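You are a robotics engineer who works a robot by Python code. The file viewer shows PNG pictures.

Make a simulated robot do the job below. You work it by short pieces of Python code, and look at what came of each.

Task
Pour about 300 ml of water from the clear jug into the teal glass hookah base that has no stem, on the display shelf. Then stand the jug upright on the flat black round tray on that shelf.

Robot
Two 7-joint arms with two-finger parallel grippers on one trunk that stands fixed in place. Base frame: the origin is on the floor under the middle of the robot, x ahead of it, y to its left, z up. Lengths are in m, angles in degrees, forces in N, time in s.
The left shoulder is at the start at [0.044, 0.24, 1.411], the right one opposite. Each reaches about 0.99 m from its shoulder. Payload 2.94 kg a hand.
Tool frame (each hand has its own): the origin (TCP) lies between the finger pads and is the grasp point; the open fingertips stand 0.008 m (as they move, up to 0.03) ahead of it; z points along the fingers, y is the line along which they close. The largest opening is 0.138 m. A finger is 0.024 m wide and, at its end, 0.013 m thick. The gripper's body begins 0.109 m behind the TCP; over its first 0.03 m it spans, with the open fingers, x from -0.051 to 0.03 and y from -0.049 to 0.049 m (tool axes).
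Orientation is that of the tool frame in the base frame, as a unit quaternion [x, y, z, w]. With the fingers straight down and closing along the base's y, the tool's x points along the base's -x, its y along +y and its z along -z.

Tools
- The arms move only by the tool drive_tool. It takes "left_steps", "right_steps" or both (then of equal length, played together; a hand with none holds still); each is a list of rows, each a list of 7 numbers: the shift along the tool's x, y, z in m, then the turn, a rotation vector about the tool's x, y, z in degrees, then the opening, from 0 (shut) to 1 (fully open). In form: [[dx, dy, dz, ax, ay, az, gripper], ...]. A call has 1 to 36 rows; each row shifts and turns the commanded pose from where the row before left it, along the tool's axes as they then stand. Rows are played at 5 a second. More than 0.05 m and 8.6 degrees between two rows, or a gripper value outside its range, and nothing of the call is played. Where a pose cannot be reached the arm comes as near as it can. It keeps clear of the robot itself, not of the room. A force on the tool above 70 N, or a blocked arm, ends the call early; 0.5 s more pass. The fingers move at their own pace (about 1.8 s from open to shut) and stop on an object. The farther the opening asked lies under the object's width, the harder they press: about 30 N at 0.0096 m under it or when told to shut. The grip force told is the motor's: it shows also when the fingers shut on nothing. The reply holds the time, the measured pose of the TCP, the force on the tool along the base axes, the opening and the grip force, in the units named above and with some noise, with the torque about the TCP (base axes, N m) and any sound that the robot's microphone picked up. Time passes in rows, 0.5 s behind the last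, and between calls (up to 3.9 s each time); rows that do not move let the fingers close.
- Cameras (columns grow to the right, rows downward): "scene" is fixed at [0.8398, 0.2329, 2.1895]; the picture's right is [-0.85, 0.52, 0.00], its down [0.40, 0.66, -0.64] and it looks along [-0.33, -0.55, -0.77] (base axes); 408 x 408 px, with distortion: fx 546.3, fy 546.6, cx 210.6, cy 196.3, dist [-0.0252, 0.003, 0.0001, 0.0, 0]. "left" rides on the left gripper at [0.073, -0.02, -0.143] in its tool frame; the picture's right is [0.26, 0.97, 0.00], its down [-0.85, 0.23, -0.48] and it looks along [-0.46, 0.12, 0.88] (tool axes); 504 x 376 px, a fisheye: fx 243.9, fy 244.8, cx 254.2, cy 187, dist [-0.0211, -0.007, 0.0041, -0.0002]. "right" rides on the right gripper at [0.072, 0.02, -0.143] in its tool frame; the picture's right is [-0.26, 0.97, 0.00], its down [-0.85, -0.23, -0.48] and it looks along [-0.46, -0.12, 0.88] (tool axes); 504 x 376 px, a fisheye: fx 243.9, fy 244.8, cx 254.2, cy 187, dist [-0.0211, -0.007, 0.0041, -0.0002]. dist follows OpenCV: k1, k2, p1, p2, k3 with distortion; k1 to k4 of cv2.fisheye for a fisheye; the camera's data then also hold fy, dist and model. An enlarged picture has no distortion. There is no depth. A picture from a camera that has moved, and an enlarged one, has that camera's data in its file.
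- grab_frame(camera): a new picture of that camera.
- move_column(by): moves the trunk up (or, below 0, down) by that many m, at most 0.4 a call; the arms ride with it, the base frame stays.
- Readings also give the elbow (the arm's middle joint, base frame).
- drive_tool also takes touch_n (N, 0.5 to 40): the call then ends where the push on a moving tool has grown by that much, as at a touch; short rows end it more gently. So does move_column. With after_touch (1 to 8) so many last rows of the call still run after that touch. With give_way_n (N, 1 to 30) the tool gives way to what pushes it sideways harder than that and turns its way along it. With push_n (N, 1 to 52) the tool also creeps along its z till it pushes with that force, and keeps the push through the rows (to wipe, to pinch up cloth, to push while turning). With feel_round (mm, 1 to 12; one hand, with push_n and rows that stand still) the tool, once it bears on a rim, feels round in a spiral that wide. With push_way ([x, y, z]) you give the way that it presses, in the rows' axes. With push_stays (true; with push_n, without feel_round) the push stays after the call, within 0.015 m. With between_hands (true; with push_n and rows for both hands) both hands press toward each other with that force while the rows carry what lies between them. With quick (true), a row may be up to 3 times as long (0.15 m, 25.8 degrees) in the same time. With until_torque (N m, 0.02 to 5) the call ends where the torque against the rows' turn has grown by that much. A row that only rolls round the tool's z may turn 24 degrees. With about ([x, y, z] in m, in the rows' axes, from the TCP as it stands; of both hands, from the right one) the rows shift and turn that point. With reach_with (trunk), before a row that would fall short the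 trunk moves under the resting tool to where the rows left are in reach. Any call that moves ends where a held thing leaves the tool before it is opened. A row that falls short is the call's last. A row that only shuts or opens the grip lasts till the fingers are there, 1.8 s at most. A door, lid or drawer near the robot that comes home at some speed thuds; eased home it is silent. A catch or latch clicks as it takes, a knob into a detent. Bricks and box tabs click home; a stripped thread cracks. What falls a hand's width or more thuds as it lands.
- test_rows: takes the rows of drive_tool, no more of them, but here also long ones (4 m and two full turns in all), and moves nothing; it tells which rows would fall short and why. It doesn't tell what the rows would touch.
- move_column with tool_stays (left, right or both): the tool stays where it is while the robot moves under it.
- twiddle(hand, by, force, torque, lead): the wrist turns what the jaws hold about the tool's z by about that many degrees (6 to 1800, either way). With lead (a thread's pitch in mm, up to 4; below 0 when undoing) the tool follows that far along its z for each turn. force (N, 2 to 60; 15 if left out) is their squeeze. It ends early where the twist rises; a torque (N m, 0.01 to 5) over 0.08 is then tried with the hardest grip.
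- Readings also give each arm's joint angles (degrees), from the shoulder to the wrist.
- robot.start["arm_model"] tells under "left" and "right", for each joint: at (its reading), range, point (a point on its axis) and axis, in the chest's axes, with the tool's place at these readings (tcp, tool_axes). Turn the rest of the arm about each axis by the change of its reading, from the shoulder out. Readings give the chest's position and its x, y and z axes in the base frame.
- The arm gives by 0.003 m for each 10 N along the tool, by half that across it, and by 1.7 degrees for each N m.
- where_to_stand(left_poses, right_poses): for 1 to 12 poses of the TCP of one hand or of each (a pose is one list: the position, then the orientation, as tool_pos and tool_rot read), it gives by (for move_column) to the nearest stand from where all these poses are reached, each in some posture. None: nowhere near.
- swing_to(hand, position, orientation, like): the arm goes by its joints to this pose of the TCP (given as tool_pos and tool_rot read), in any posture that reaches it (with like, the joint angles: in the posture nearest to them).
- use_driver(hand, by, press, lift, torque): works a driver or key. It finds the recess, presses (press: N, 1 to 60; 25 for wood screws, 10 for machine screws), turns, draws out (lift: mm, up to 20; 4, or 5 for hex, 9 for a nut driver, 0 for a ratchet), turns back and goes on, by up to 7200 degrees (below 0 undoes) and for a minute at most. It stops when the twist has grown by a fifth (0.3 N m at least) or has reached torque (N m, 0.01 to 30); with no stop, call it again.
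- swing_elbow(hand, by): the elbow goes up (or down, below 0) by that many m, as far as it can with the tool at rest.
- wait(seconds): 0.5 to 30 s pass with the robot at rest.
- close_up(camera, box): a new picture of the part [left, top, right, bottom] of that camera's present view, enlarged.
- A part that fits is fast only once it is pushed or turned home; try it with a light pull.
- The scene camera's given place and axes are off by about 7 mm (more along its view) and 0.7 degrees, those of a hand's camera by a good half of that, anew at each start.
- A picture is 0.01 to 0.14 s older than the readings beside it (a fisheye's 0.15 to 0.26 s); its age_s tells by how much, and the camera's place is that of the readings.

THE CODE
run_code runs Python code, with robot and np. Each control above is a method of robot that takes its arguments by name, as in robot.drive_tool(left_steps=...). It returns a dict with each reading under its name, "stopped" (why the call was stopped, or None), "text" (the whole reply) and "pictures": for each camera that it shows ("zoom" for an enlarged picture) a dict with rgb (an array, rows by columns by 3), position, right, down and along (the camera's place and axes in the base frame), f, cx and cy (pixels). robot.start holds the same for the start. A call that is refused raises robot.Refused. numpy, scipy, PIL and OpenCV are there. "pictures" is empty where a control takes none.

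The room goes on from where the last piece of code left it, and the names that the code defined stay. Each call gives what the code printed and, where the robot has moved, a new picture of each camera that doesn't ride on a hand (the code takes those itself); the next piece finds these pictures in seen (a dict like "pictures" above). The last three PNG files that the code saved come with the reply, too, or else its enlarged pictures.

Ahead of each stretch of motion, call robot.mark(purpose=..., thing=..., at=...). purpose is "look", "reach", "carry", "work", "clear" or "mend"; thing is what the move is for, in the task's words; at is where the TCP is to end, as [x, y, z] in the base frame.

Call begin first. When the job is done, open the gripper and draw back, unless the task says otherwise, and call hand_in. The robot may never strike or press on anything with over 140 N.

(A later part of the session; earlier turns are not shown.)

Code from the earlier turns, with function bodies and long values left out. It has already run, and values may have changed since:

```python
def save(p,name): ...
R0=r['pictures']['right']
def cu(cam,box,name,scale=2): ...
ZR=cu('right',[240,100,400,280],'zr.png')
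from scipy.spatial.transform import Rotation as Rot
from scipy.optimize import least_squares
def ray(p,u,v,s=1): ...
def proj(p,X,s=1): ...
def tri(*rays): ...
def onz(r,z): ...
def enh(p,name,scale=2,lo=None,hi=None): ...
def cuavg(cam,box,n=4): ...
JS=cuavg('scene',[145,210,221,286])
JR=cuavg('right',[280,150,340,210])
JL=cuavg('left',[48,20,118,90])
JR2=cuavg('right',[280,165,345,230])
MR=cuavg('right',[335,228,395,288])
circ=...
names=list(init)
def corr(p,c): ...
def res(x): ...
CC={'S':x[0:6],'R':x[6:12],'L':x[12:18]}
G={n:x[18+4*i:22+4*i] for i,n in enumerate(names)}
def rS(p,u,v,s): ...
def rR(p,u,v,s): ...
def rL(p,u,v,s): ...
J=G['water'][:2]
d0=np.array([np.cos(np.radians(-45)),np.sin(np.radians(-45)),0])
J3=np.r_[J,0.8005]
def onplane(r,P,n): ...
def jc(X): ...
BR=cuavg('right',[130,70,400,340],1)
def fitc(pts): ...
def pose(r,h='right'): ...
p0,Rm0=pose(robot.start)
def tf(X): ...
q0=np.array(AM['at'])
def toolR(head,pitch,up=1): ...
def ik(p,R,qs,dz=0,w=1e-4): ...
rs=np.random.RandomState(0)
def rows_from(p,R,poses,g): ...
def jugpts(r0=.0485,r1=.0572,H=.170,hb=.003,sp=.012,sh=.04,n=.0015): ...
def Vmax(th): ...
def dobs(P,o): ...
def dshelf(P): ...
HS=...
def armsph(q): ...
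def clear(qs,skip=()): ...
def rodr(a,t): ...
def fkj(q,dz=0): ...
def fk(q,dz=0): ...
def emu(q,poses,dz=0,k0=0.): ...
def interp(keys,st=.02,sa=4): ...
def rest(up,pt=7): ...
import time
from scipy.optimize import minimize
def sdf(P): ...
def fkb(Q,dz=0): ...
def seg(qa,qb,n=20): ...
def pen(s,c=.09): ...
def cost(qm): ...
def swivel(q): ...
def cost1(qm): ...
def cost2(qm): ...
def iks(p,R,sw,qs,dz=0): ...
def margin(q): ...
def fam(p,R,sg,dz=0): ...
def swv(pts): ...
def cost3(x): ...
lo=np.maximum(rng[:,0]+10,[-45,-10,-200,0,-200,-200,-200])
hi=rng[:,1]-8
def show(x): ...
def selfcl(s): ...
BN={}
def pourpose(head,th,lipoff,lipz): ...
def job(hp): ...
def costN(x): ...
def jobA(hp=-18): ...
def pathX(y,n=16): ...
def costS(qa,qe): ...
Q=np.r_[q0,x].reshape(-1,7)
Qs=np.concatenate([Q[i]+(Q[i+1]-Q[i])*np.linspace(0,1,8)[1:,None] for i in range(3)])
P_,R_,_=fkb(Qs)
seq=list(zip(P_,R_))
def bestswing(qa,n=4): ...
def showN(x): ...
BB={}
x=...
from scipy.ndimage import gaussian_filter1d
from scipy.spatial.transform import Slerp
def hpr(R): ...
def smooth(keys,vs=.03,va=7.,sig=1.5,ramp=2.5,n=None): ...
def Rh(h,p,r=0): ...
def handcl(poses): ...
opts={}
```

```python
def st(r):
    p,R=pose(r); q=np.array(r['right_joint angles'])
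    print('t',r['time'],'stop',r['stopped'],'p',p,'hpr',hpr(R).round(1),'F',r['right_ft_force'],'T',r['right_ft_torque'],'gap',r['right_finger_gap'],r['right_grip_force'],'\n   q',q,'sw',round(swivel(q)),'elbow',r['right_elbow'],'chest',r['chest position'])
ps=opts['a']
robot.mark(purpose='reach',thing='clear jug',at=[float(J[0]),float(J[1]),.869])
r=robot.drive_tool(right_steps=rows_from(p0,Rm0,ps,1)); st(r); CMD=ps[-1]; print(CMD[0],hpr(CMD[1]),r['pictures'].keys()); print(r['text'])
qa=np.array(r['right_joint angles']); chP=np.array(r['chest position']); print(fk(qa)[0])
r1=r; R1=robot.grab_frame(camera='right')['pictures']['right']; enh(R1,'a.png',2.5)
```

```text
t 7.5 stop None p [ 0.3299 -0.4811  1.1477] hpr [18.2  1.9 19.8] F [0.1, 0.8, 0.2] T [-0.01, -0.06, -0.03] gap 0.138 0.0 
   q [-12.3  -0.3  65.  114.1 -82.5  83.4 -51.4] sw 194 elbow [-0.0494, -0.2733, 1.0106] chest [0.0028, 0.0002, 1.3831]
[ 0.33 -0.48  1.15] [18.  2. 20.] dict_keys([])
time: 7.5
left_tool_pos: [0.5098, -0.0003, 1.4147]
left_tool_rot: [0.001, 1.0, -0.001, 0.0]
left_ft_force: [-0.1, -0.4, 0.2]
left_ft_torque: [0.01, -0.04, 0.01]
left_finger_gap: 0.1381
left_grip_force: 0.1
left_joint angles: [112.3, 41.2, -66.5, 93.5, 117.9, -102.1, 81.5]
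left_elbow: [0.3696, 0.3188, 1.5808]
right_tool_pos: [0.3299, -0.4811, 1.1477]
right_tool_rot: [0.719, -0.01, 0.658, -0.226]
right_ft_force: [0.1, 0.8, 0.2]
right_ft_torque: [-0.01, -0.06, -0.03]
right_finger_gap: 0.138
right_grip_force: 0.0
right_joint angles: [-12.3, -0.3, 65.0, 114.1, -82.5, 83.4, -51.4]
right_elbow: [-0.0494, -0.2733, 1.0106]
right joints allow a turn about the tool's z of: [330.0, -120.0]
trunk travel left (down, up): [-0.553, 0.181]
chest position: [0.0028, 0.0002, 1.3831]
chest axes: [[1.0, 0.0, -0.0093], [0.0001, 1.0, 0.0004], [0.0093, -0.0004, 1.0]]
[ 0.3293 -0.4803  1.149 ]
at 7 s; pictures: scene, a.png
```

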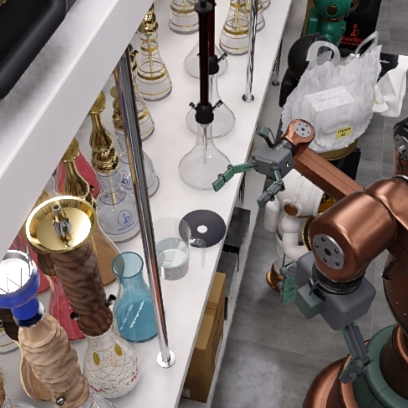

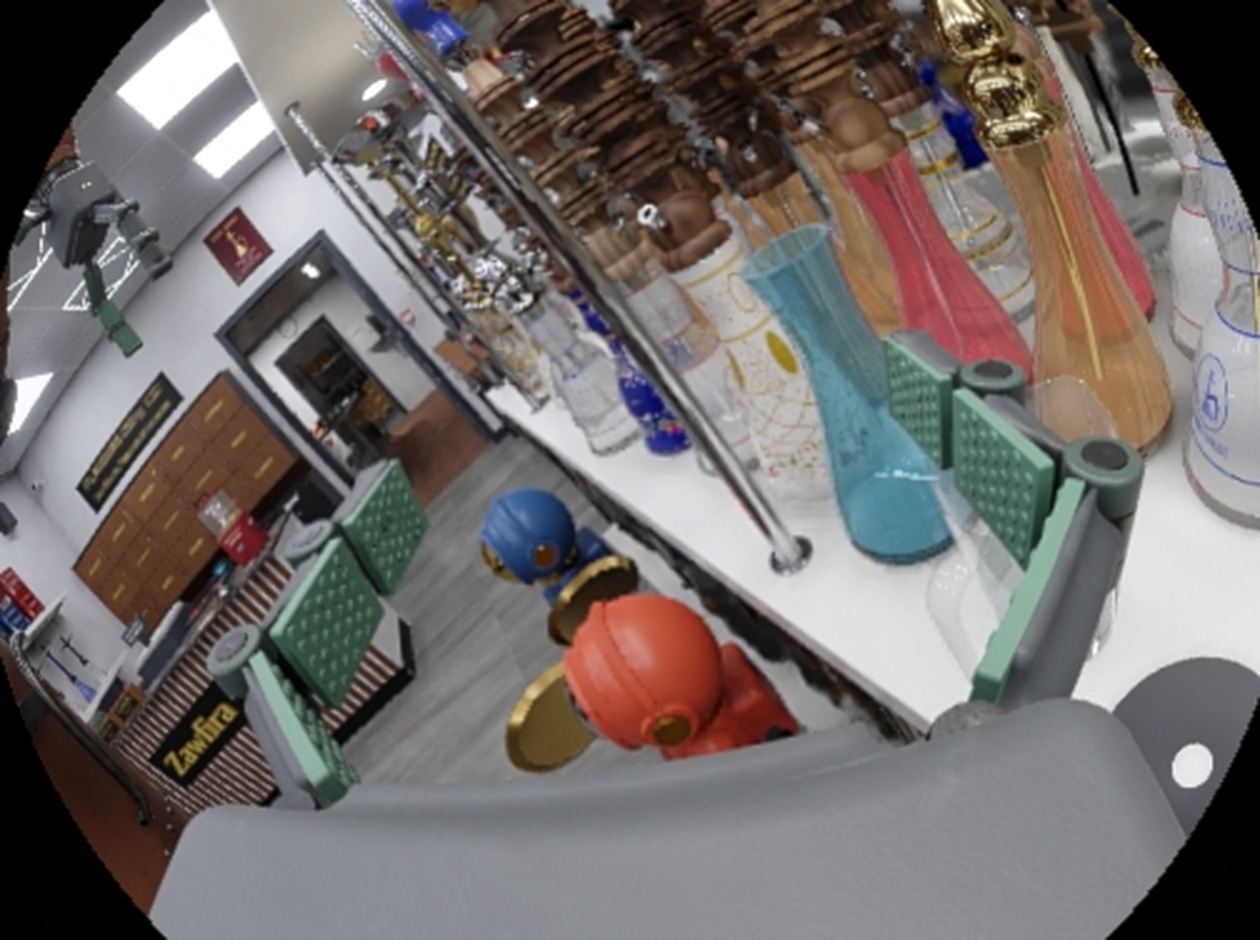

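```python
M1=cuavg('right',[285,75,345,135],2); enh(M1,'a.png',2)
F1=cuavg('right',[295,160,385,250],2); enh(F1,'b.png',2)
T1=cuavg('right',[450,280,500,330],2); enh(T1,'c.png',2)
qe=bestswing(qa,6)
for p,h,pt,sw in[((.33,-.45,1.0),-33,8,250),((.33,-.44,.98),-35,10,245),((.33,-.45,1.02),-35,8,255),((.34,-.45,1.03),-35,8,250),((.33,-.44,1.0),-40,10,245)]:
    q,e=iks(np.array(p),toolR(h,pt),sw,qe); s=seg(qa,q); print(p,h,pt,q.round(),[float(v) for v in(s['cl'].min().round(3),s['tr'].round(2),s['dev'].round(2),s['dev2'].round(2),s['len'].round(2),s['sink'].round(3),np.degrees(s['ang']).round())])
```

```text
0.56 [-44.  33. -10. 118. -85. -45. -61.] 250 [ 0.32 -0.49  1.03] [-32.   4.   1.] [0.1, 0.05, 0.18, 0.12, 0.28, 53.0]
(0.33, -0.45, 1.0) -33 8 [-35.  44. -29. 118. -75. -64. -66.] [0.065, 0.05, 0.15, 0.17, 0.41, 0.0, 60.0]
(0.33, -0.44, 0.98) -35 10 [-31.  44. -33. 116. -73. -69. -67.] [0.048, 0.05, 0.16, 0.19, 0.45, 0.0, 64.0]
(0.33, -0.45, 1.02) -35 8 [-30.  51. -36. 122. -70. -75. -67.] [0.082, 0.05, 0.17, 0.2, 0.46, 0.0, 67.0]
(0.34, -0.45, 1.03) -35 8 [-31.  49. -33. 123. -69. -73. -70.] [0.092, 0.05, 0.17, 0.19, 0.44, 0.0, 67.0]
(0.33, -0.44, 1.0) -40 10 [-24.  49. -43. 120. -66. -84. -69.] [0.064, 0.05, 0.19, 0.22, 0.52, 0.0, 76.0]
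at 7 s; pictures: a.png, b.png, c.png
```

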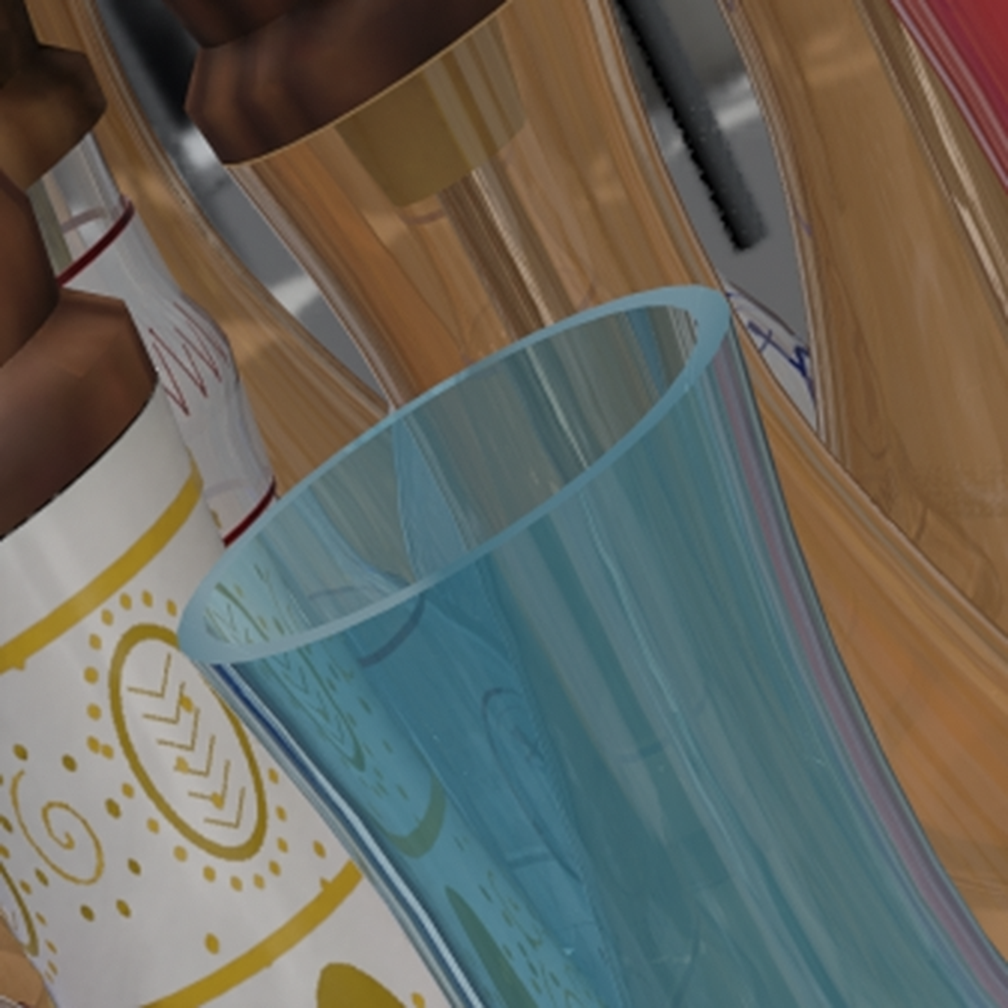

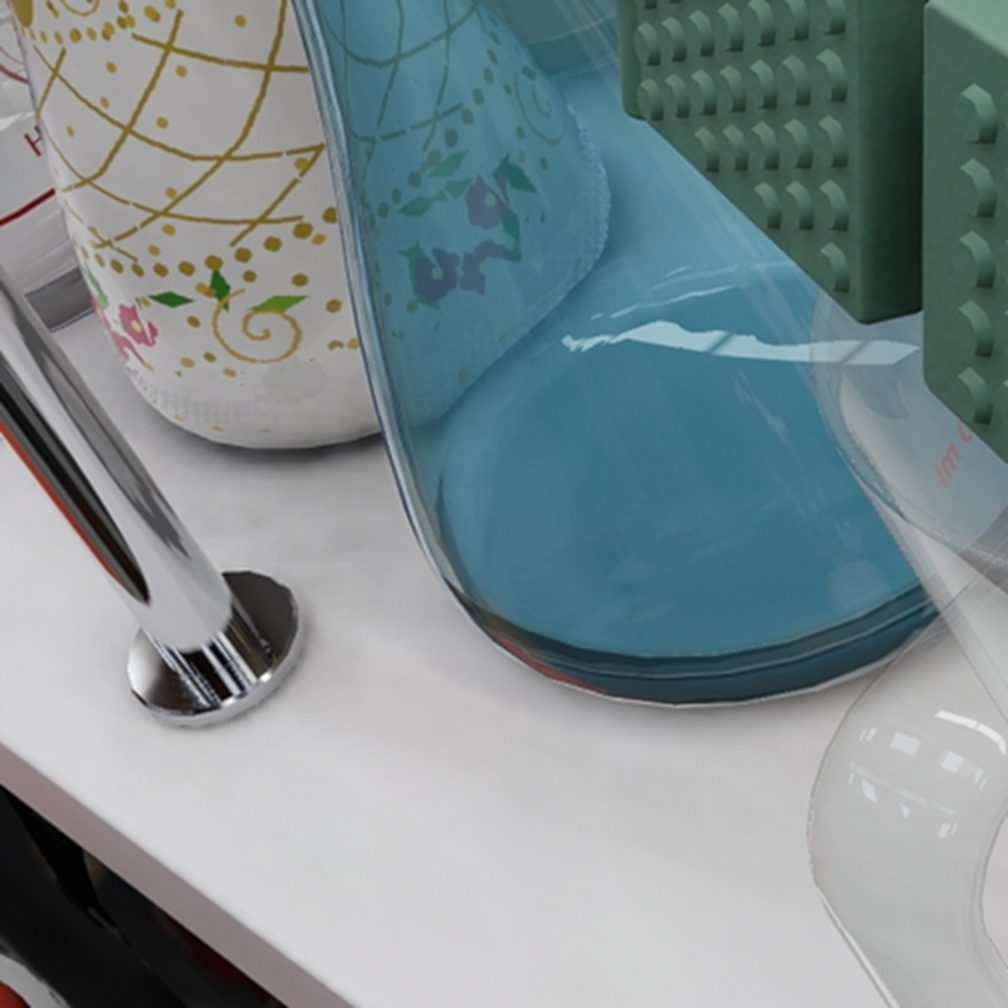

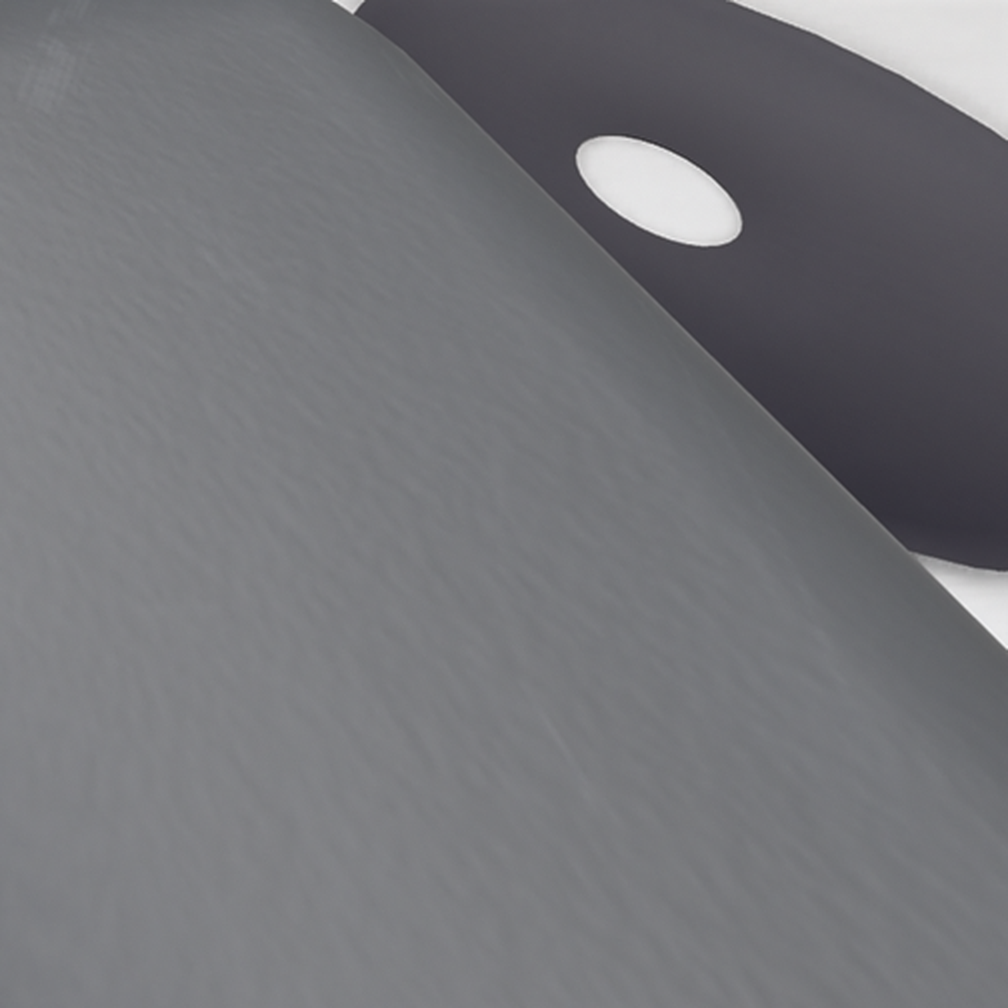

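```python
pS=np.array([.32,-.48,1.03]); RS=toolR(-31,6)
for sg in(-1,1):
    for sw,q in fam(pS,RS,sg).items():
        s=seg(qa,q); print(sg,sw,q.round(),[float(v) for v in(s['cl'].min().round(3),s['tr'].round(2),s['dev'].round(2),s['dev2'].round(2),s['len'].round(2),s['sink'].round(3),np.degrees(s['ang']).round())])
qS,_=iks(pS,RS,250,qe); q=qS; keys=[(pS,RS)]+jobA()
for ka,kb in zip(keys[:-1],keys[1:]):
    qs,er=emu(q,interp([ka,kb],.01,2),k0=.04); q=qs[-1]; print('   ',q.round(0),round(swivel(q)),er.max().round(4),np.abs(qs[:,5]).min().round(),clear(qs[::3],skip=('jug','handle')))
```

```text
-1 190 [ -40.  -17.   13.  124.  -45.   -0. -136.] [0.109, -0.01, 0.03, 0.08, 0.18, 0.0, 70.0]
-1 210 [ -44.   -1.   14.  120. -110.   -7.  -55.] [0.085, 0.05, 0.06, 0.06, 0.18, 0.0, 53.0]
-1 220 [-45.   8.   6. 120. -96. -18. -66.] [0.096, 0.05, 0.07, 0.07, 0.19, 0.0, 52.0]
-1 230 [-45.  17.  -0. 120. -90. -28. -67.] [0.101, 0.05, 0.08, 0.08, 0.22, 0.0, 52.0]
-1 240 [-45.  26.  -6. 120. -86. -37. -67.] [0.102, 0.05, 0.09, 0.1, 0.25, 0.0, 53.0]
-1 250 [-44.  35. -12. 120. -82. -46. -65.] [0.102, 0.05, 0.1, 0.12, 0.29, 0.0, 54.0]
-1 260 [-42.  43. -18. 120. -79. -55. -63.] [0.1, 0.05, 0.12, 0.14, 0.33, 0.0, 55.0]
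-1 270 [-39.  52. -25. 120. -75. -64. -60.] [0.096, 0.05, 0.14, 0.17, 0.38, 0.0, 57.0]
-1 280 [-34.  59. -34. 121. -72. -73. -57.] [0.088, 0.05, 0.16, 0.19, 0.45, 0.0, 59.0]
-1 290 [-28.  66. -44. 121. -68. -81. -54.] [0.079, 0.05, 0.19, 0.22, 0.52, 0.0, 63.0]
-1 300 [-19.  72. -56. 122. -65. -89. -50.] [0.069, 0.05, 0.23, 0.26, 0.62, 0.0, 70.0]
-1 310 [163. 143. 119. 115. -66. -90. -43.] [0.101, 0.05, 0.82, 0.85, 2.52, 0.107, 376.0]
-1 320 [   6.   79.  -88.  123.  -58. -103.  -41.] [0.011, 0.05, 0.34, 0.36, 0.87, 0.006, 94.0]
-1 330 [  20.   79. -106.  124.  -54. -110.  -36.] [0.007, 0.05, 0.4, 0.42, 1.01, 0.013, 111.0]
1 220 [-47.   8.  15. 137. 146.  18.  55.] [0.049, 0.05, 0.31, 0.35, 0.91, 0.0, 324.0]
1 230 [-47.  17.   8. 139. 132.  28.  71.] [0.079, 0.05, 0.3, 0.34, 0.87, 0.0, 323.0]
1 240 [-47.  26.   2. 140. 126.  37.  81.] [0.09, 0.05, 0.3, 0.34, 0.86, 0.0, 323.0]
1 250 [-46.  35.  -3. 140. 122.  46.  88.] [0.1, 0.05, 0.3, 0.35, 0.86, 0.0, 324.0]
1 260 [-44.  43.  -9. 141. 121.  55.  93.] [0.109, 0.05, 0.31, 0.36, 0.87, 0.0, 325.0]
1 270 [-41.  52. -15. 141. 120.  64.  98.] [0.109, 0.05, 0.31, 0.36, 0.89, 0.0, 327.0]
1 280 [-37.  60. -22. 141. 121.  73. 102.] [0.109, 0.05, 0.32, 0.37, 0.91, 0.0, 329.0]
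1 290 [-31.  67. -30. 141. 122.  81. 106.] [0.109, 0.05, 0.33, 0.38, 0.94, 0.0, 332.0]
1 300 [-22.  73. -41. 142. 123.  89. 110.] [0.109, 0.05, 0.33, 0.38, 0.96, 0.0, 336.0]
1 310 [-11.  78. -55. 142. 125.  96. 114.] [0.109, 0.05, 0.33, 0.38, 0.99, 0.0, 340.0]
1 320 [  3.  80. -71. 142. 127. 103. 119.] [0.109, 0.05, 0.34, 0.38, 1.03, 0.0, 347.0]
1 330 [ 18.  81. -89. 142. 129. 110. 123.] [0.109, 0.05, 0.34, 0.38, 1.07, 0.0, 354.0]
    [-27.  20. -19.  95. -86. -58. -64.] 212 0.0 47.0 {'shelf': 0.104, 'trunk': 0.132, 'teal': 0.151, 'pole': 0.204}
    [-10.  28. -15.  75. -78. -50. -56.] 229 0.0 50.0 {'teal': 0.035, 'shelf': 0.045, 'amber': 0.133, 'hm2': 0.133}
    [-17.  34. -12. 102. -57. -48. -82.] 231 0.0 48.0 {'teal': 0.034, 'shelf': 0.047, 'hm2': 0.126, 'amber': 0.126}
    [   1.   62.  -16.  138.   22.  -83. -114.] 245 0.0 49.0 {'teal': 0.065, 'pole': 0.089, 'hm2': 0.151, 'white': 0.164}
    [  25.   72.  -17.  125.   67.  -97. -117.] 251 0.0 85.0 {'pole': 0.073, 'teal': 0.114, 'amber': 0.14, 'red': 0.149}
    [ -2.  69. -29. 135.   2. -70. -99.] 258 0.0 70.0 {'pole': 0.072, 'teal': 0.109, 'amber': 0.14, 'red': 0.149}
    [-17.  52. -29. 104. -58. -65. -64.] 256 0.0 64.0 {'pole': 0.083, 'teal': 0.086, 'white': 0.161, 'hm2': 0.177}
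    [-27.  55. -29.  88. -70. -61. -36.] 285 0.0 61.0 {'black1': 0.065, 'shelf': 0.089, 'teal': 0.097, 'hm2': 0.169}
    [-24.  52. -31.  81. -72. -61. -33.] 285 0.0 61.0 {'black1': 0.058, 'shelf': 0.059, 'hm1': 0.172, 'hm2': 0.177}
    [-37.  50. -34.  96. -78. -73. -37.] 304 0.0 62.0 {'shelf': 0.06, 'black1': 0.061, 'hm1': 0.181, 'hm2': 0.186}
at 7 s; pictures: none, as the robot has not moved
```

```python
qS,_=iks(pS,RS,260,qe)
r=robot.swing_to(hand='right',position=pS.tolist(),orientation=Rot.from_matrix(RS).as_quat().tolist(),like=qS.tolist()); st(r); CMD=(pS,RS); r2=r
R2=robot.grab_frame(camera='right')['pictures']['right']; enh(R2,'a.png',2.5)
print(robot.test_rows(right_steps=rows_from(*CMD,jobA(),1))['text'])
```

```text
t 11.4 stop None p [ 0.3197 -0.4797  1.0298] hpr [-31.    5.8  -0.1] F [0.4, 0.2, -0.1] T [-0.01, 0.0, -0.01] gap 0.138 0.1 
   q [-42.5  42.2 -17.2 120.1 -79.5 -54.  -62.8] sw 259 elbow [-0.2057, -0.4715, 1.1701] chest [0.0027, 0.0003, 1.3834]
every row is in reach
at 11 s; pictures: scene, a.png
```

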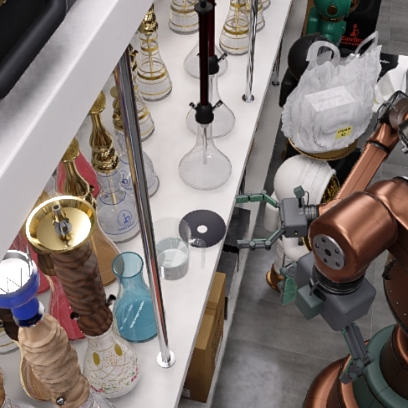

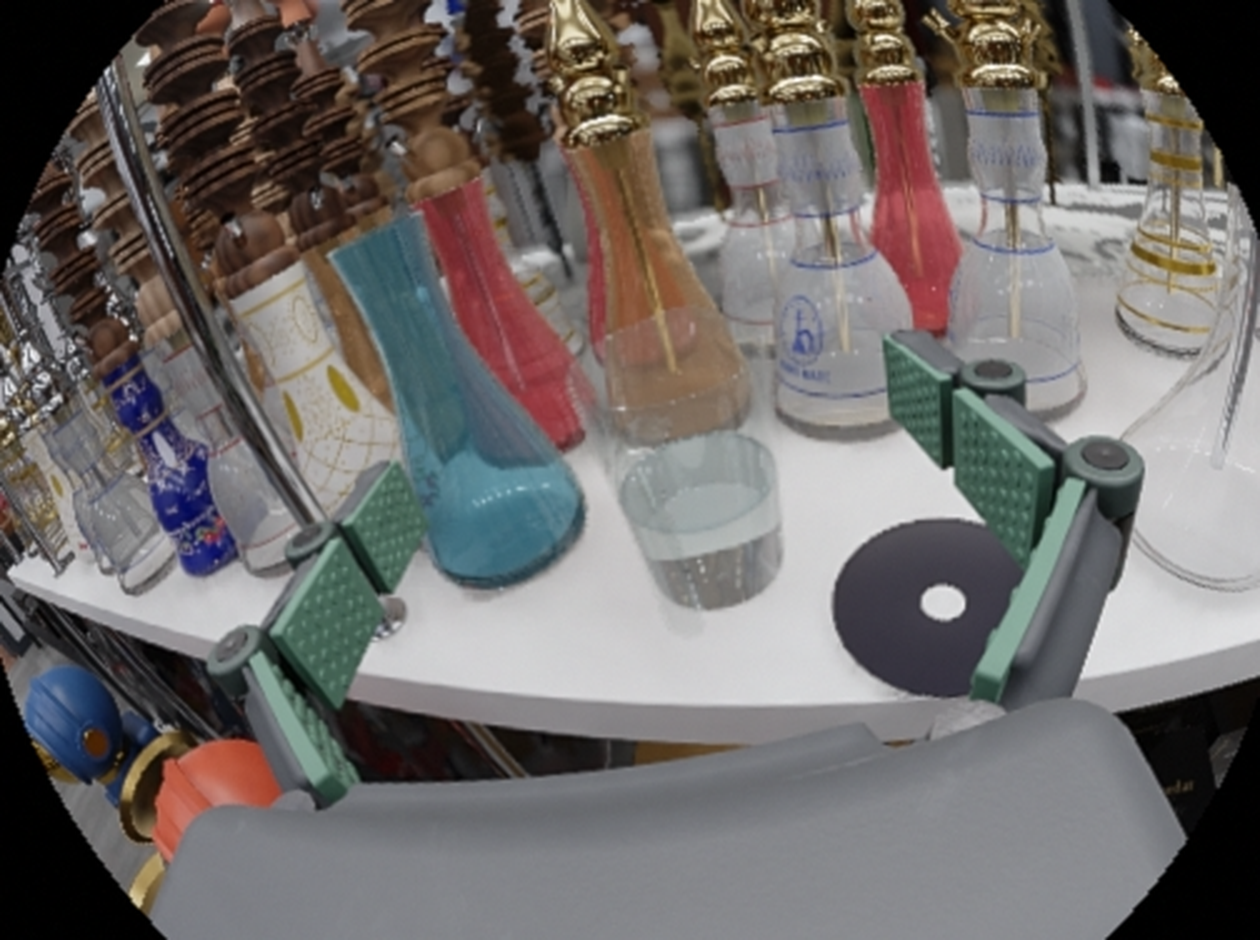

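```python
J2=cuavg('right',[205,115,350,260],3); enh(J2,'a.png',2.5,40,220)
M2=cuavg('right',[120,65,180,125],2); enh(M2,'b.png',2)
T2=cuavg('right',[325,198,410,283],2); enh(T2,'c.png',2)
```

```text
at 11 s; pictures: a.png, b.png, c.png
```

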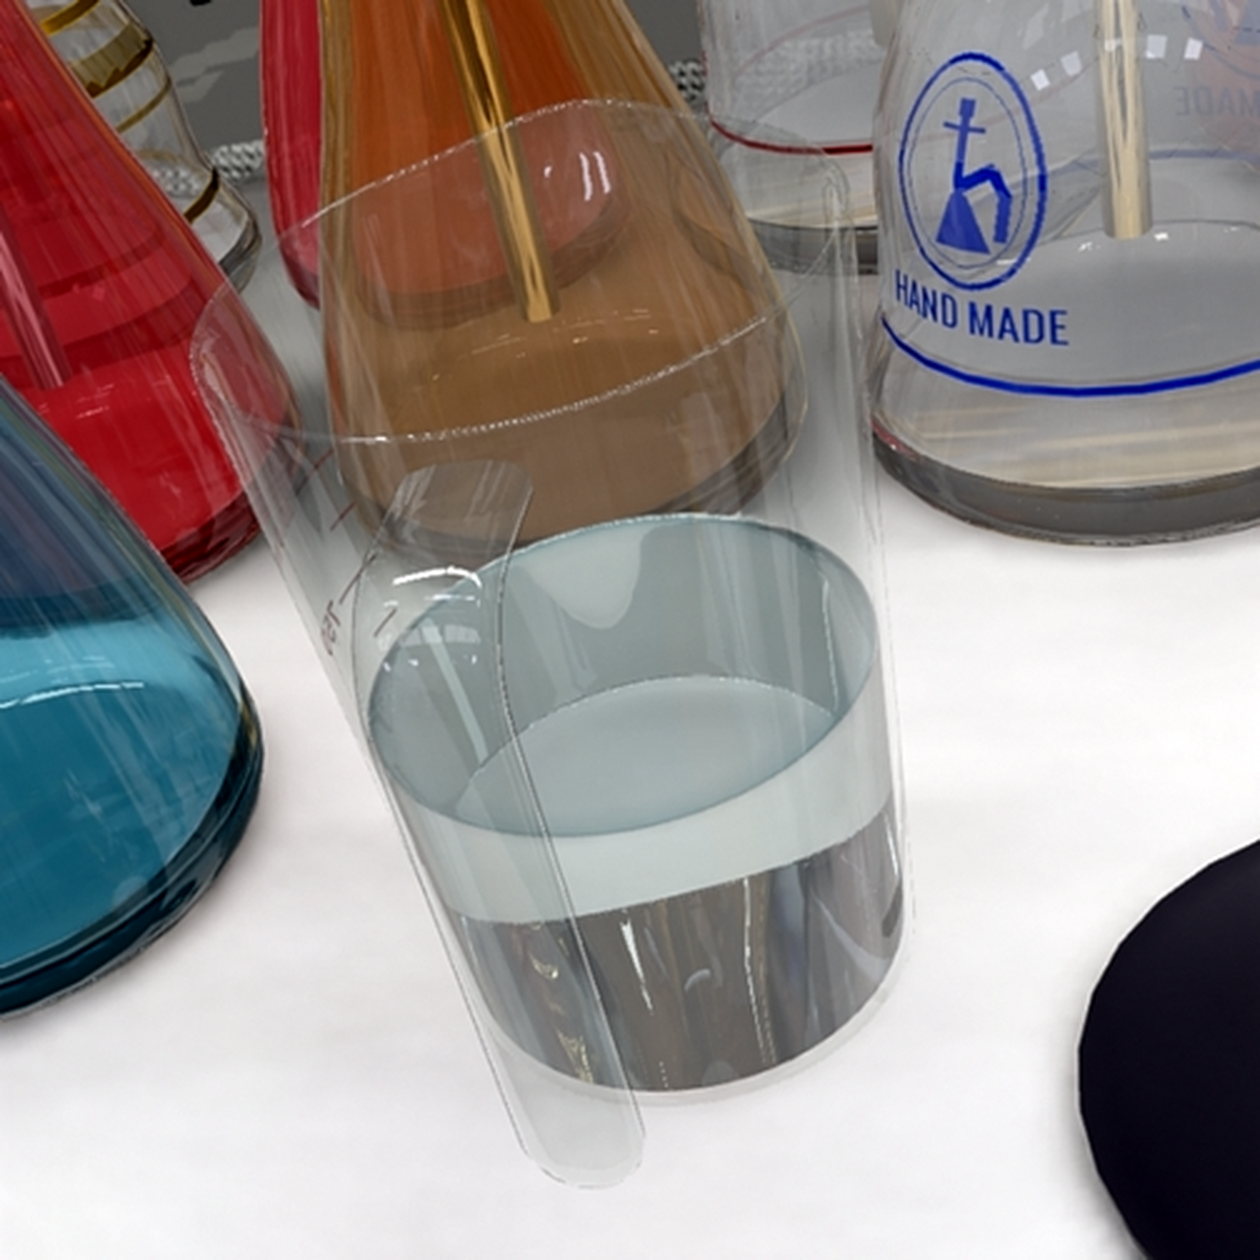

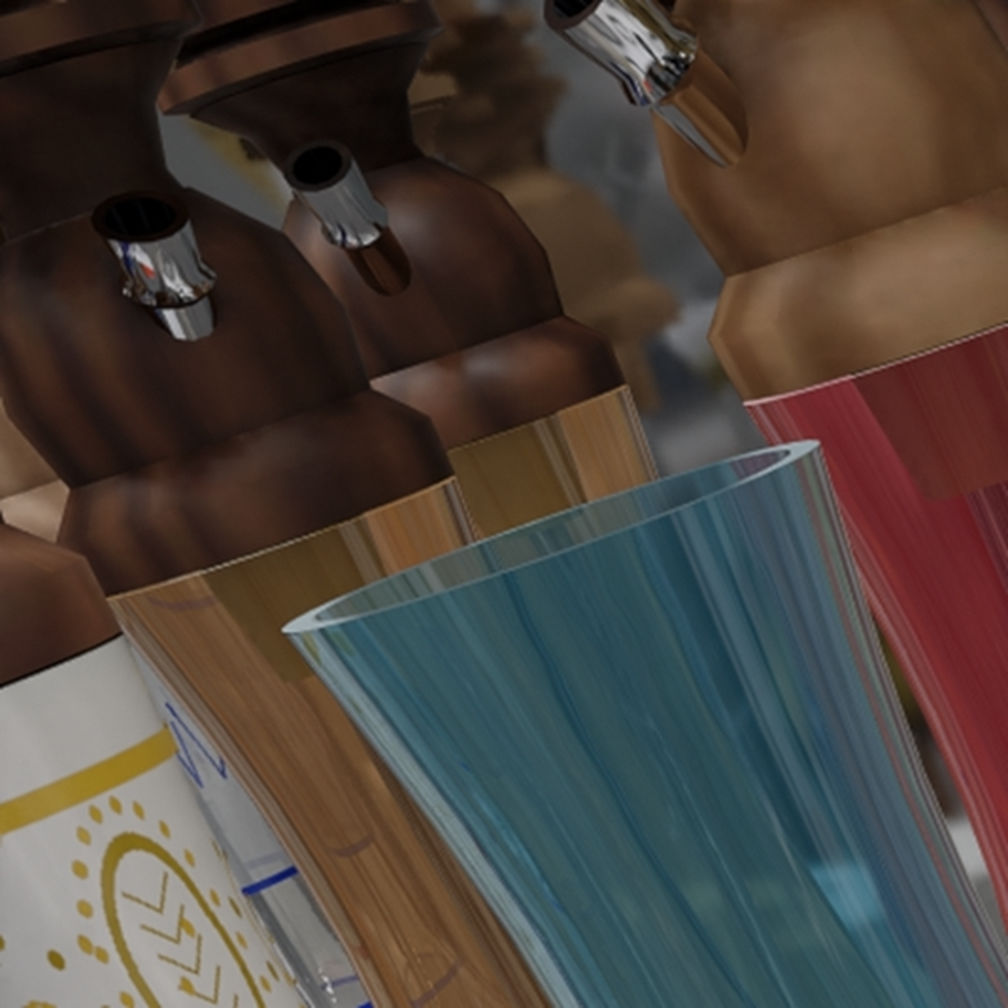

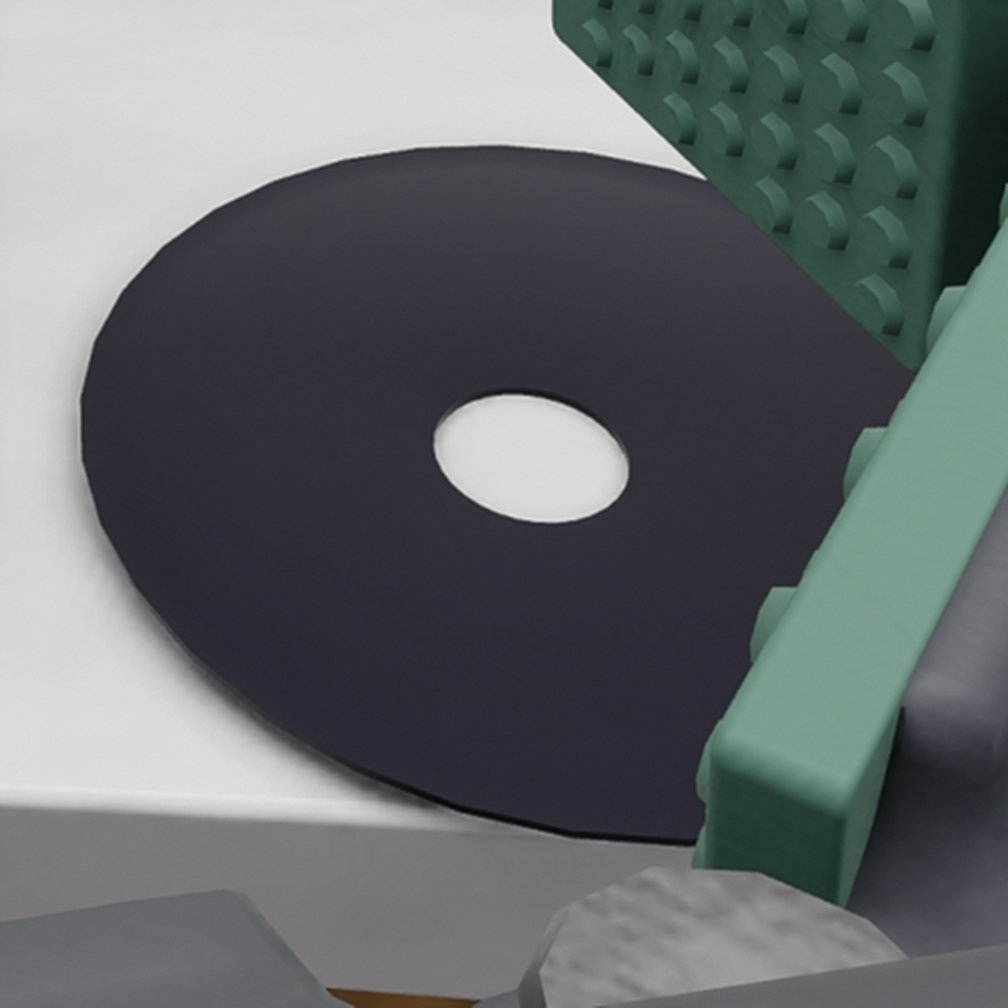

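```python
H2=cuavg('scene',[228,175,328,275],2); enh(H2,'a.png',3,0,220)
H2L=cuavg('left',[30,0,130,60],2); enh(H2L,'b.png',2,0,220)
P2=cuavg('right',[60,100,470,376],2); enh(P2,'c.png',2.5,0,220)
```

```text
at 11 s; pictures: a.png, b.png, c.png
```

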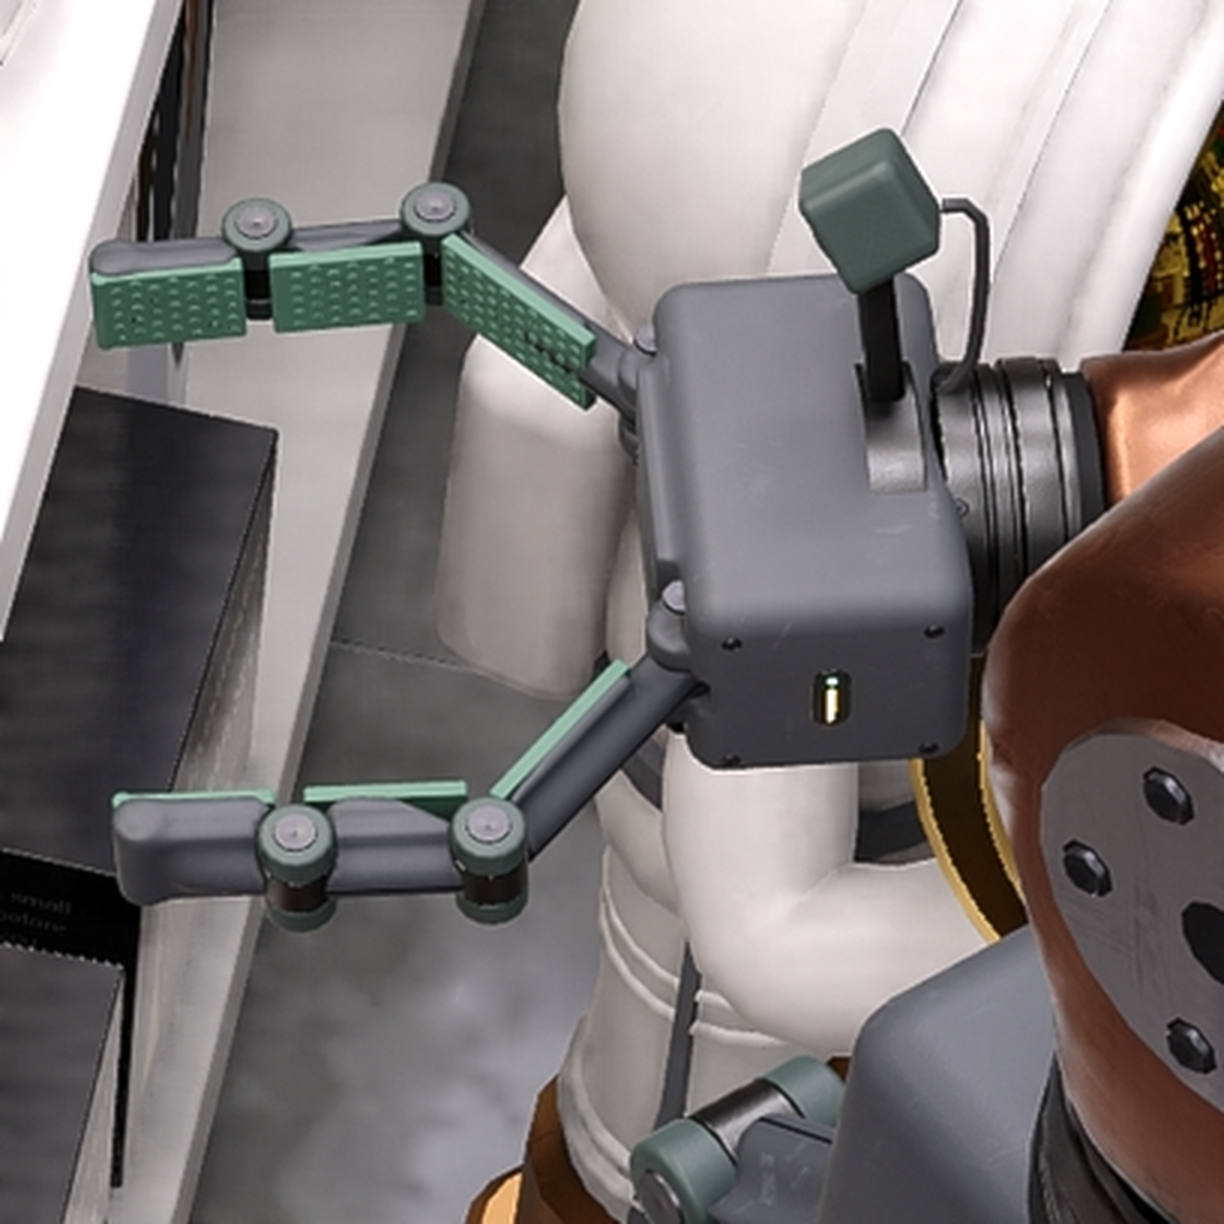

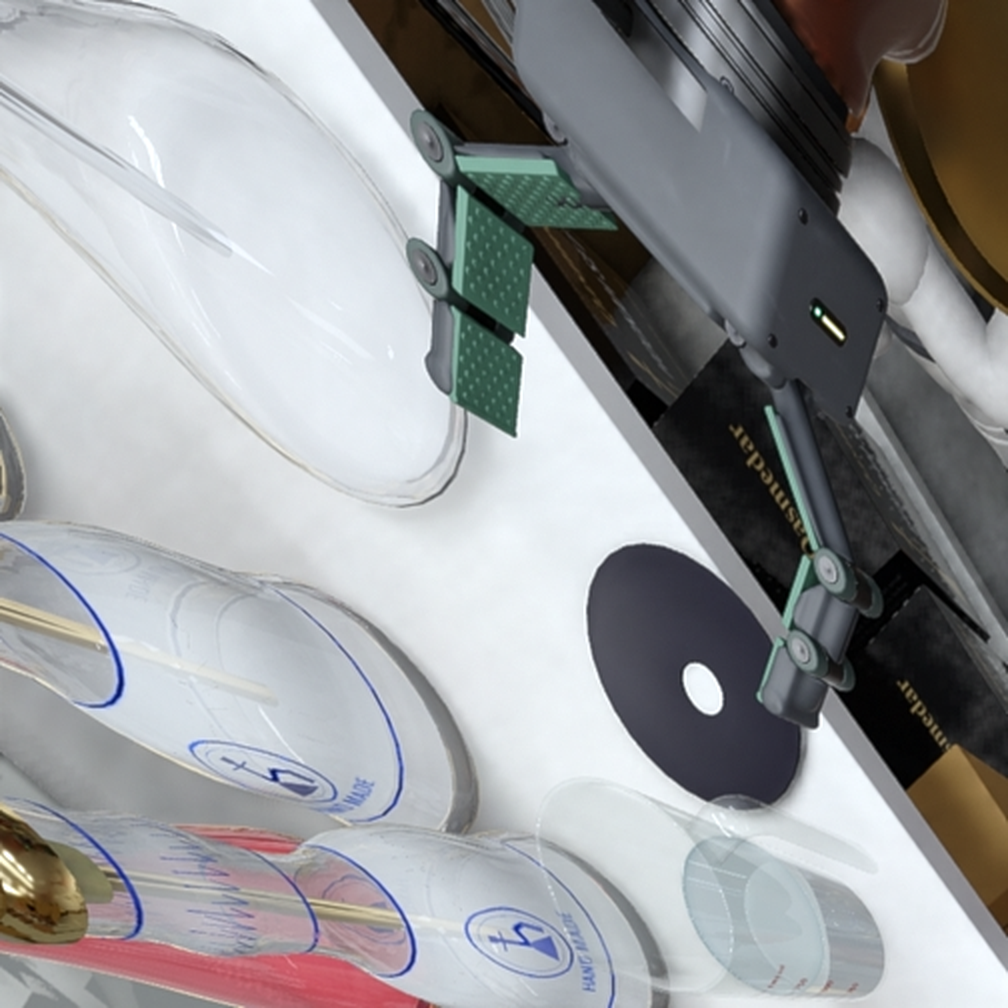

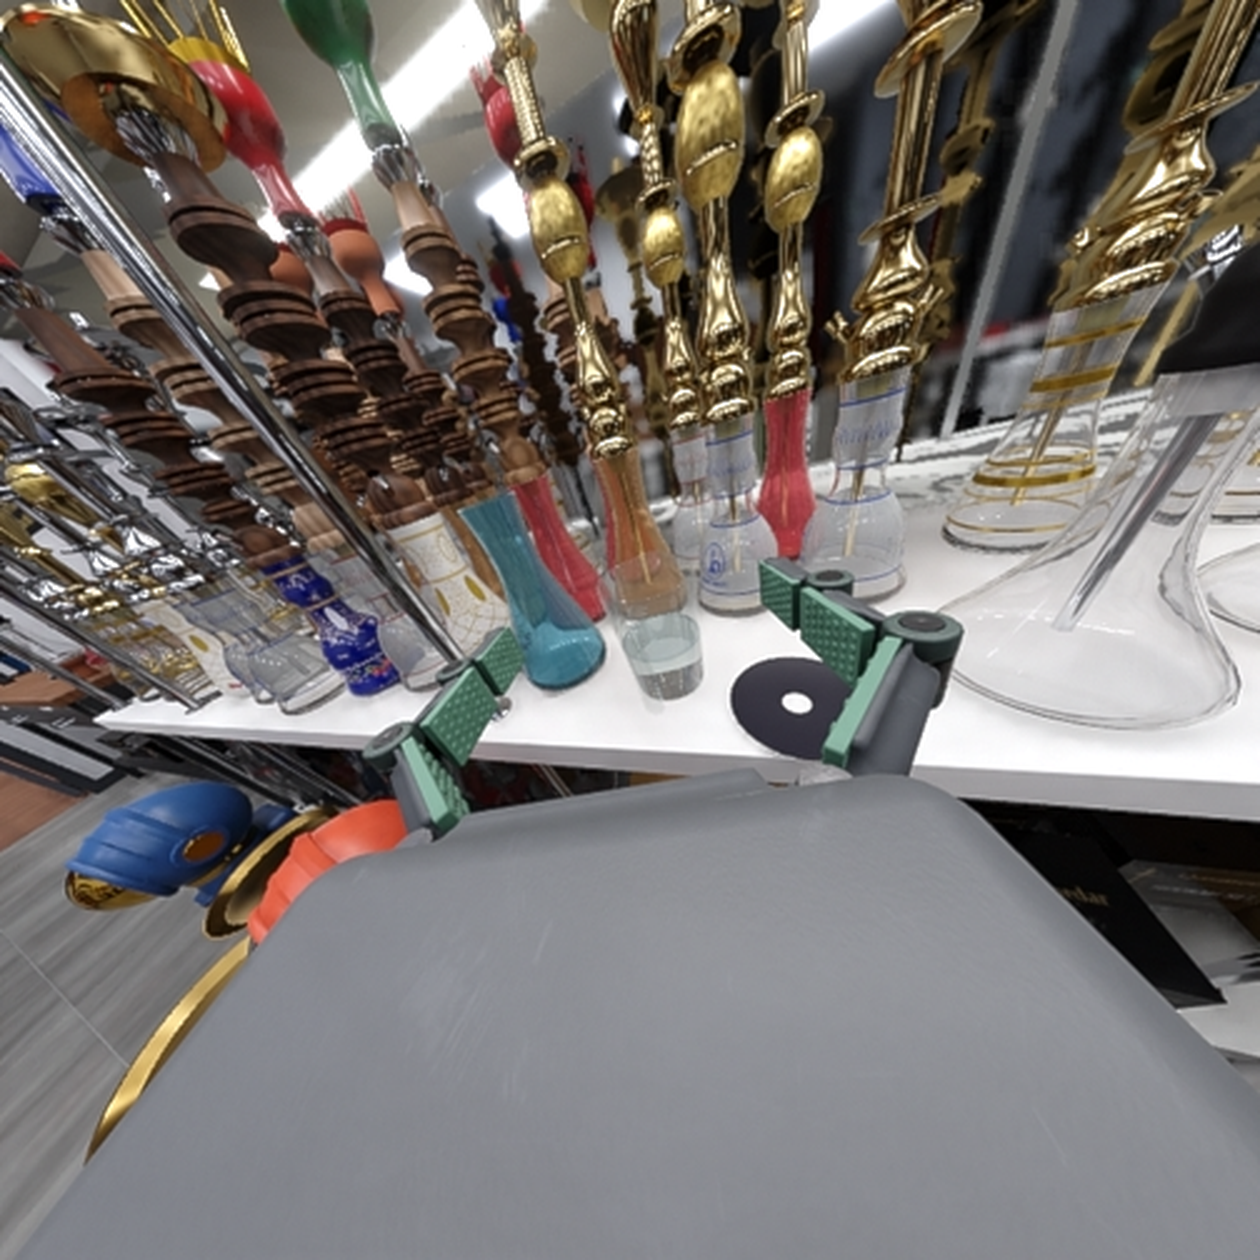

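```python
for p in(JR,JR2,MR,ZR,BR,R0): p['pi']=0
for p in(M1,F1,T1,R1): p['pi']=1
for p in(J2,M2,T2,P2,R2): p['pi']=2
circ['mouth']+=[(M1,'R',2,[(177,635),(225,548),(400,405),(540,328),(680,285),(731,312),(690,395),(560,510),(420,595),(300,648),(210,663)]),(M2,'R',2,[(281,630),(400,570),(560,512),(720,461),(821,443),(700,503),(560,556),(400,604)])]
circ['rim']+=[(J2,'R',2.5,[(188,365),(220,290),(290,226),(260,424),(390,439),(550,414),(700,354),(800,285),(848,195),(820,148)])]
circ['water']+=[(J2,'R',2.5,[(366,725),(410,625),(540,542),(690,513),(810,540),(878,635),(830,735),(700,812),(560,837),(430,810)])]
circ['bot']+=[(J2,'R',2.5,[(690,1105),(800,1075),(880,1008),(915,930)])]
circ['hole']+=[(T1,'R',2,[(576,160),(620,134),(700,160),(743,220),(705,246),(620,218)]),(T2,'R',2,[(433,440),(510,388),(590,410),(630,465),(550,523),(470,500)])]
circ['tray']+=[(T2,'R',2,[(80,420),(165,247),(345,160),(500,145),(690,176),(132,582),(265,718),(450,805),(680,841)]),(T1,'R',2,[(740,4),(900,74),(1000,135),(990,569)])]
circ['flange']+=[(F1,'R',2,[(127,672),(245,571),(299,620),(200,714),(270,675)])]
def corr(p,c):
    q=dict(p); B=np.c_[p['right'],p['down'],p['along']]; R=Rot.from_rotvec(B@c[3:]).as_matrix()
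    q['position']=p['position']+B@c[:3]
    for k in('right','down','along'): q[k]=R@p[k]
    return q
pT,RT=pose(r2)
KN=[(H2,'S',3,[(255,218),(434,205),(294,831),(488,823)]),(H2L,'L',2,[(424,265),(428,139),(802,652),(829,572)]),(P2,'R',2.5,[(826,575),(921,623),(453,668),(385,737)])]
ang=np.linspace(0,2*np.pi,181)
def cdist(q,g,pts,s):
    C=proj(q,np.c_[g[0]+g[3]*np.cos(ang),g[1]+g[3]*np.sin(ang),np.full(181,g[2])],s); A=C[:-1];U=C[1:]-A; P=np.array(pts,float)[:,None]
    t=np.clip(((P-A)*U).sum(-1)/(U*U).sum(-1),0,1); E=P-A-t[...,None]*U; d=np.linalg.norm(E,axis=-1); i=d.argmin(1); k=np.arange(len(i))
    return d[k,i]*np.sign(U[i,0]*E[k,i,1]-U[i,1]*E[k,i,0])
NP=4
def cam(p,c,x):
    cc=x[{'S':0,'R':6,'L':12}[c]:][:6]
    if c=='R' and 'pi' in p and p is not P2: cc=cc+x[50+6*p['pi']:56+6*p['pi']]
    return corr(p,cc)
def res(x):
    out=[]
    for o,sp,sr in((0,.006,.5),(6,.003,.3),(12,.003,.3))+tuple((50+6*i,.0004,.06) for i in range(NP)): out+=list(x[o:o+3]/sp)+list(x[o+3:o+6]/np.radians(sr))
    G={n:x[18+4*i:22+4*i] for i,n in enumerate(names)}
    for n in names:
        for p,c,s,pts in circ[n]: out+=list(cdist(cam(p,c,x),G[n],pts,s)/2.5)
    for a,b in(('rim','water'),('bot','water'),('hole','tray')): out+=list((G[a][:2]-G[b][:2])/.0003)
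    xk,yk,z1,z2=x[46:50]; K=np.array([[xk,yk,z1],[xk,yk,z2],[xk,-yk,z1],[xk,-yk,z2]])@RT.T+pT
    for p,c,s,pts in KN: out+=list((proj(cam(p,c,x),K,s)-pts).ravel()/2.5)
    out+=[(xk-.015)/.002]
    tips=np.array([[.012,.069,.008],[-.012,.069,.008],[.012,-.069,.008]])@RT.T+pT
    out+=list((proj(cam(H2,'S',x),tips,3)-[(91,280),(99,351),(111,793)]).ravel()/5)
    out+=list((proj(cam(H2L,'L',x),tips,2)-[(454,402),(516,438),(756,698)]).ravel()/4)
    return np.array(out)
xb=np.r_[np.zeros(18),np.concatenate([G[n] for n in names]),.015,.078,-.03,-.07,np.zeros(6*NP)]
def solve():
    global xb,G,CC,J,J3
    sol=least_squares(res,xb,loss='soft_l1',x_scale=.003); xb=sol.x; CC={'S':xb[0:6],'R':xb[6:12],'L':xb[12:18]}
    for k in CC: print(k,CC[k][:3],np.degrees(CC[k][3:]))
    G={n:xb[18+4*i:22+4*i] for i,n in enumerate(names)}; sd=np.sqrt(np.diag(np.linalg.inv(sol.jac.T@sol.jac)))
    for i,n in enumerate(names): print(n,G[n],sd[18+4*i:22+4*i])
    print(xb[46:50],np.std(res(xb))); J=G['water'][:2]; J3=np.r_[J,G['bot'][2]]
solve()
ht=tri(rS(JS,926,935,3),rR(JR,655,72,2),rL(JL,834,550,2),rR(J2,586,1165,2.5)); print('handle tip',ht, np.hypot(*(ht[0][:2]-J)), np.degrees(np.arctan2(*(ht[0][:2]-J)[::-1])))
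for uv in [(380,182),(470,140),(530,110),(570,101),(610,99),(660,105),(750,125)]:
    X=onz(rR(J2,*uv,2.5),G['rim'][2]); d=X[:2]-J; print(uv,np.hypot(*d).round(4),np.degrees(np.arctan2(d[1],d[0])).round(1))
```

```text
S [0.0004 0.0009 0.004 ] [ 0.1403 -0.0824  0.1561]
R [-0.0014  0.0016  0.0043] [-0.3268 -0.2895  0.1902]
L [0.0014 0.0009 0.0008] [-0.1438  0.0683 -0.0977]
rim [ 0.4808 -0.5809  0.9694  0.0594] [0.0006 0.0004 0.0007 0.0002]
water [ 0.4812 -0.5806  0.878   0.0524] [0.0006 0.0005 0.0009 0.0002]
bot [ 0.4812 -0.5808  0.8003  0.0503] [0.0007 0.0005 0.0015 0.0005]
mouth [ 0.6435 -0.4759  1.0845  0.038 ] [0.0008 0.0006 0.0007 0.0001]
hole [ 0.3345 -0.656   0.7995  0.015 ] [0.0006 0.0007 0.0012 0.0002]
tray [ 0.3345 -0.6561  0.8043  0.0753] [0.0006 0.0008 0.0012 0.0003]
flange [ 0.6343 -0.3366  0.8042  0.0248] [0.001  0.0008 0.0012 0.0003]
[ 0.0134  0.0833 -0.0289 -0.0692] 0.8471228367335071
handle tip (array([ 0.418 , -0.5155,  0.8308]), [0.0016, 0.0028, 0.0017, 0.0021]) 0.09072932777171501 134.12082750012658
(380, 182) 0.0575 -7.3
(470, 140) 0.0623 -27.5
(530, 110) 0.0704 -38.7
(570, 101) 0.0709 -45.5
(610, 99) 0.0686 -53.0
(660, 105) 0.0634 -64.2
(750, 125) 0.058 -88.8
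at 11 s; pictures: none, as the robot has not moved
```

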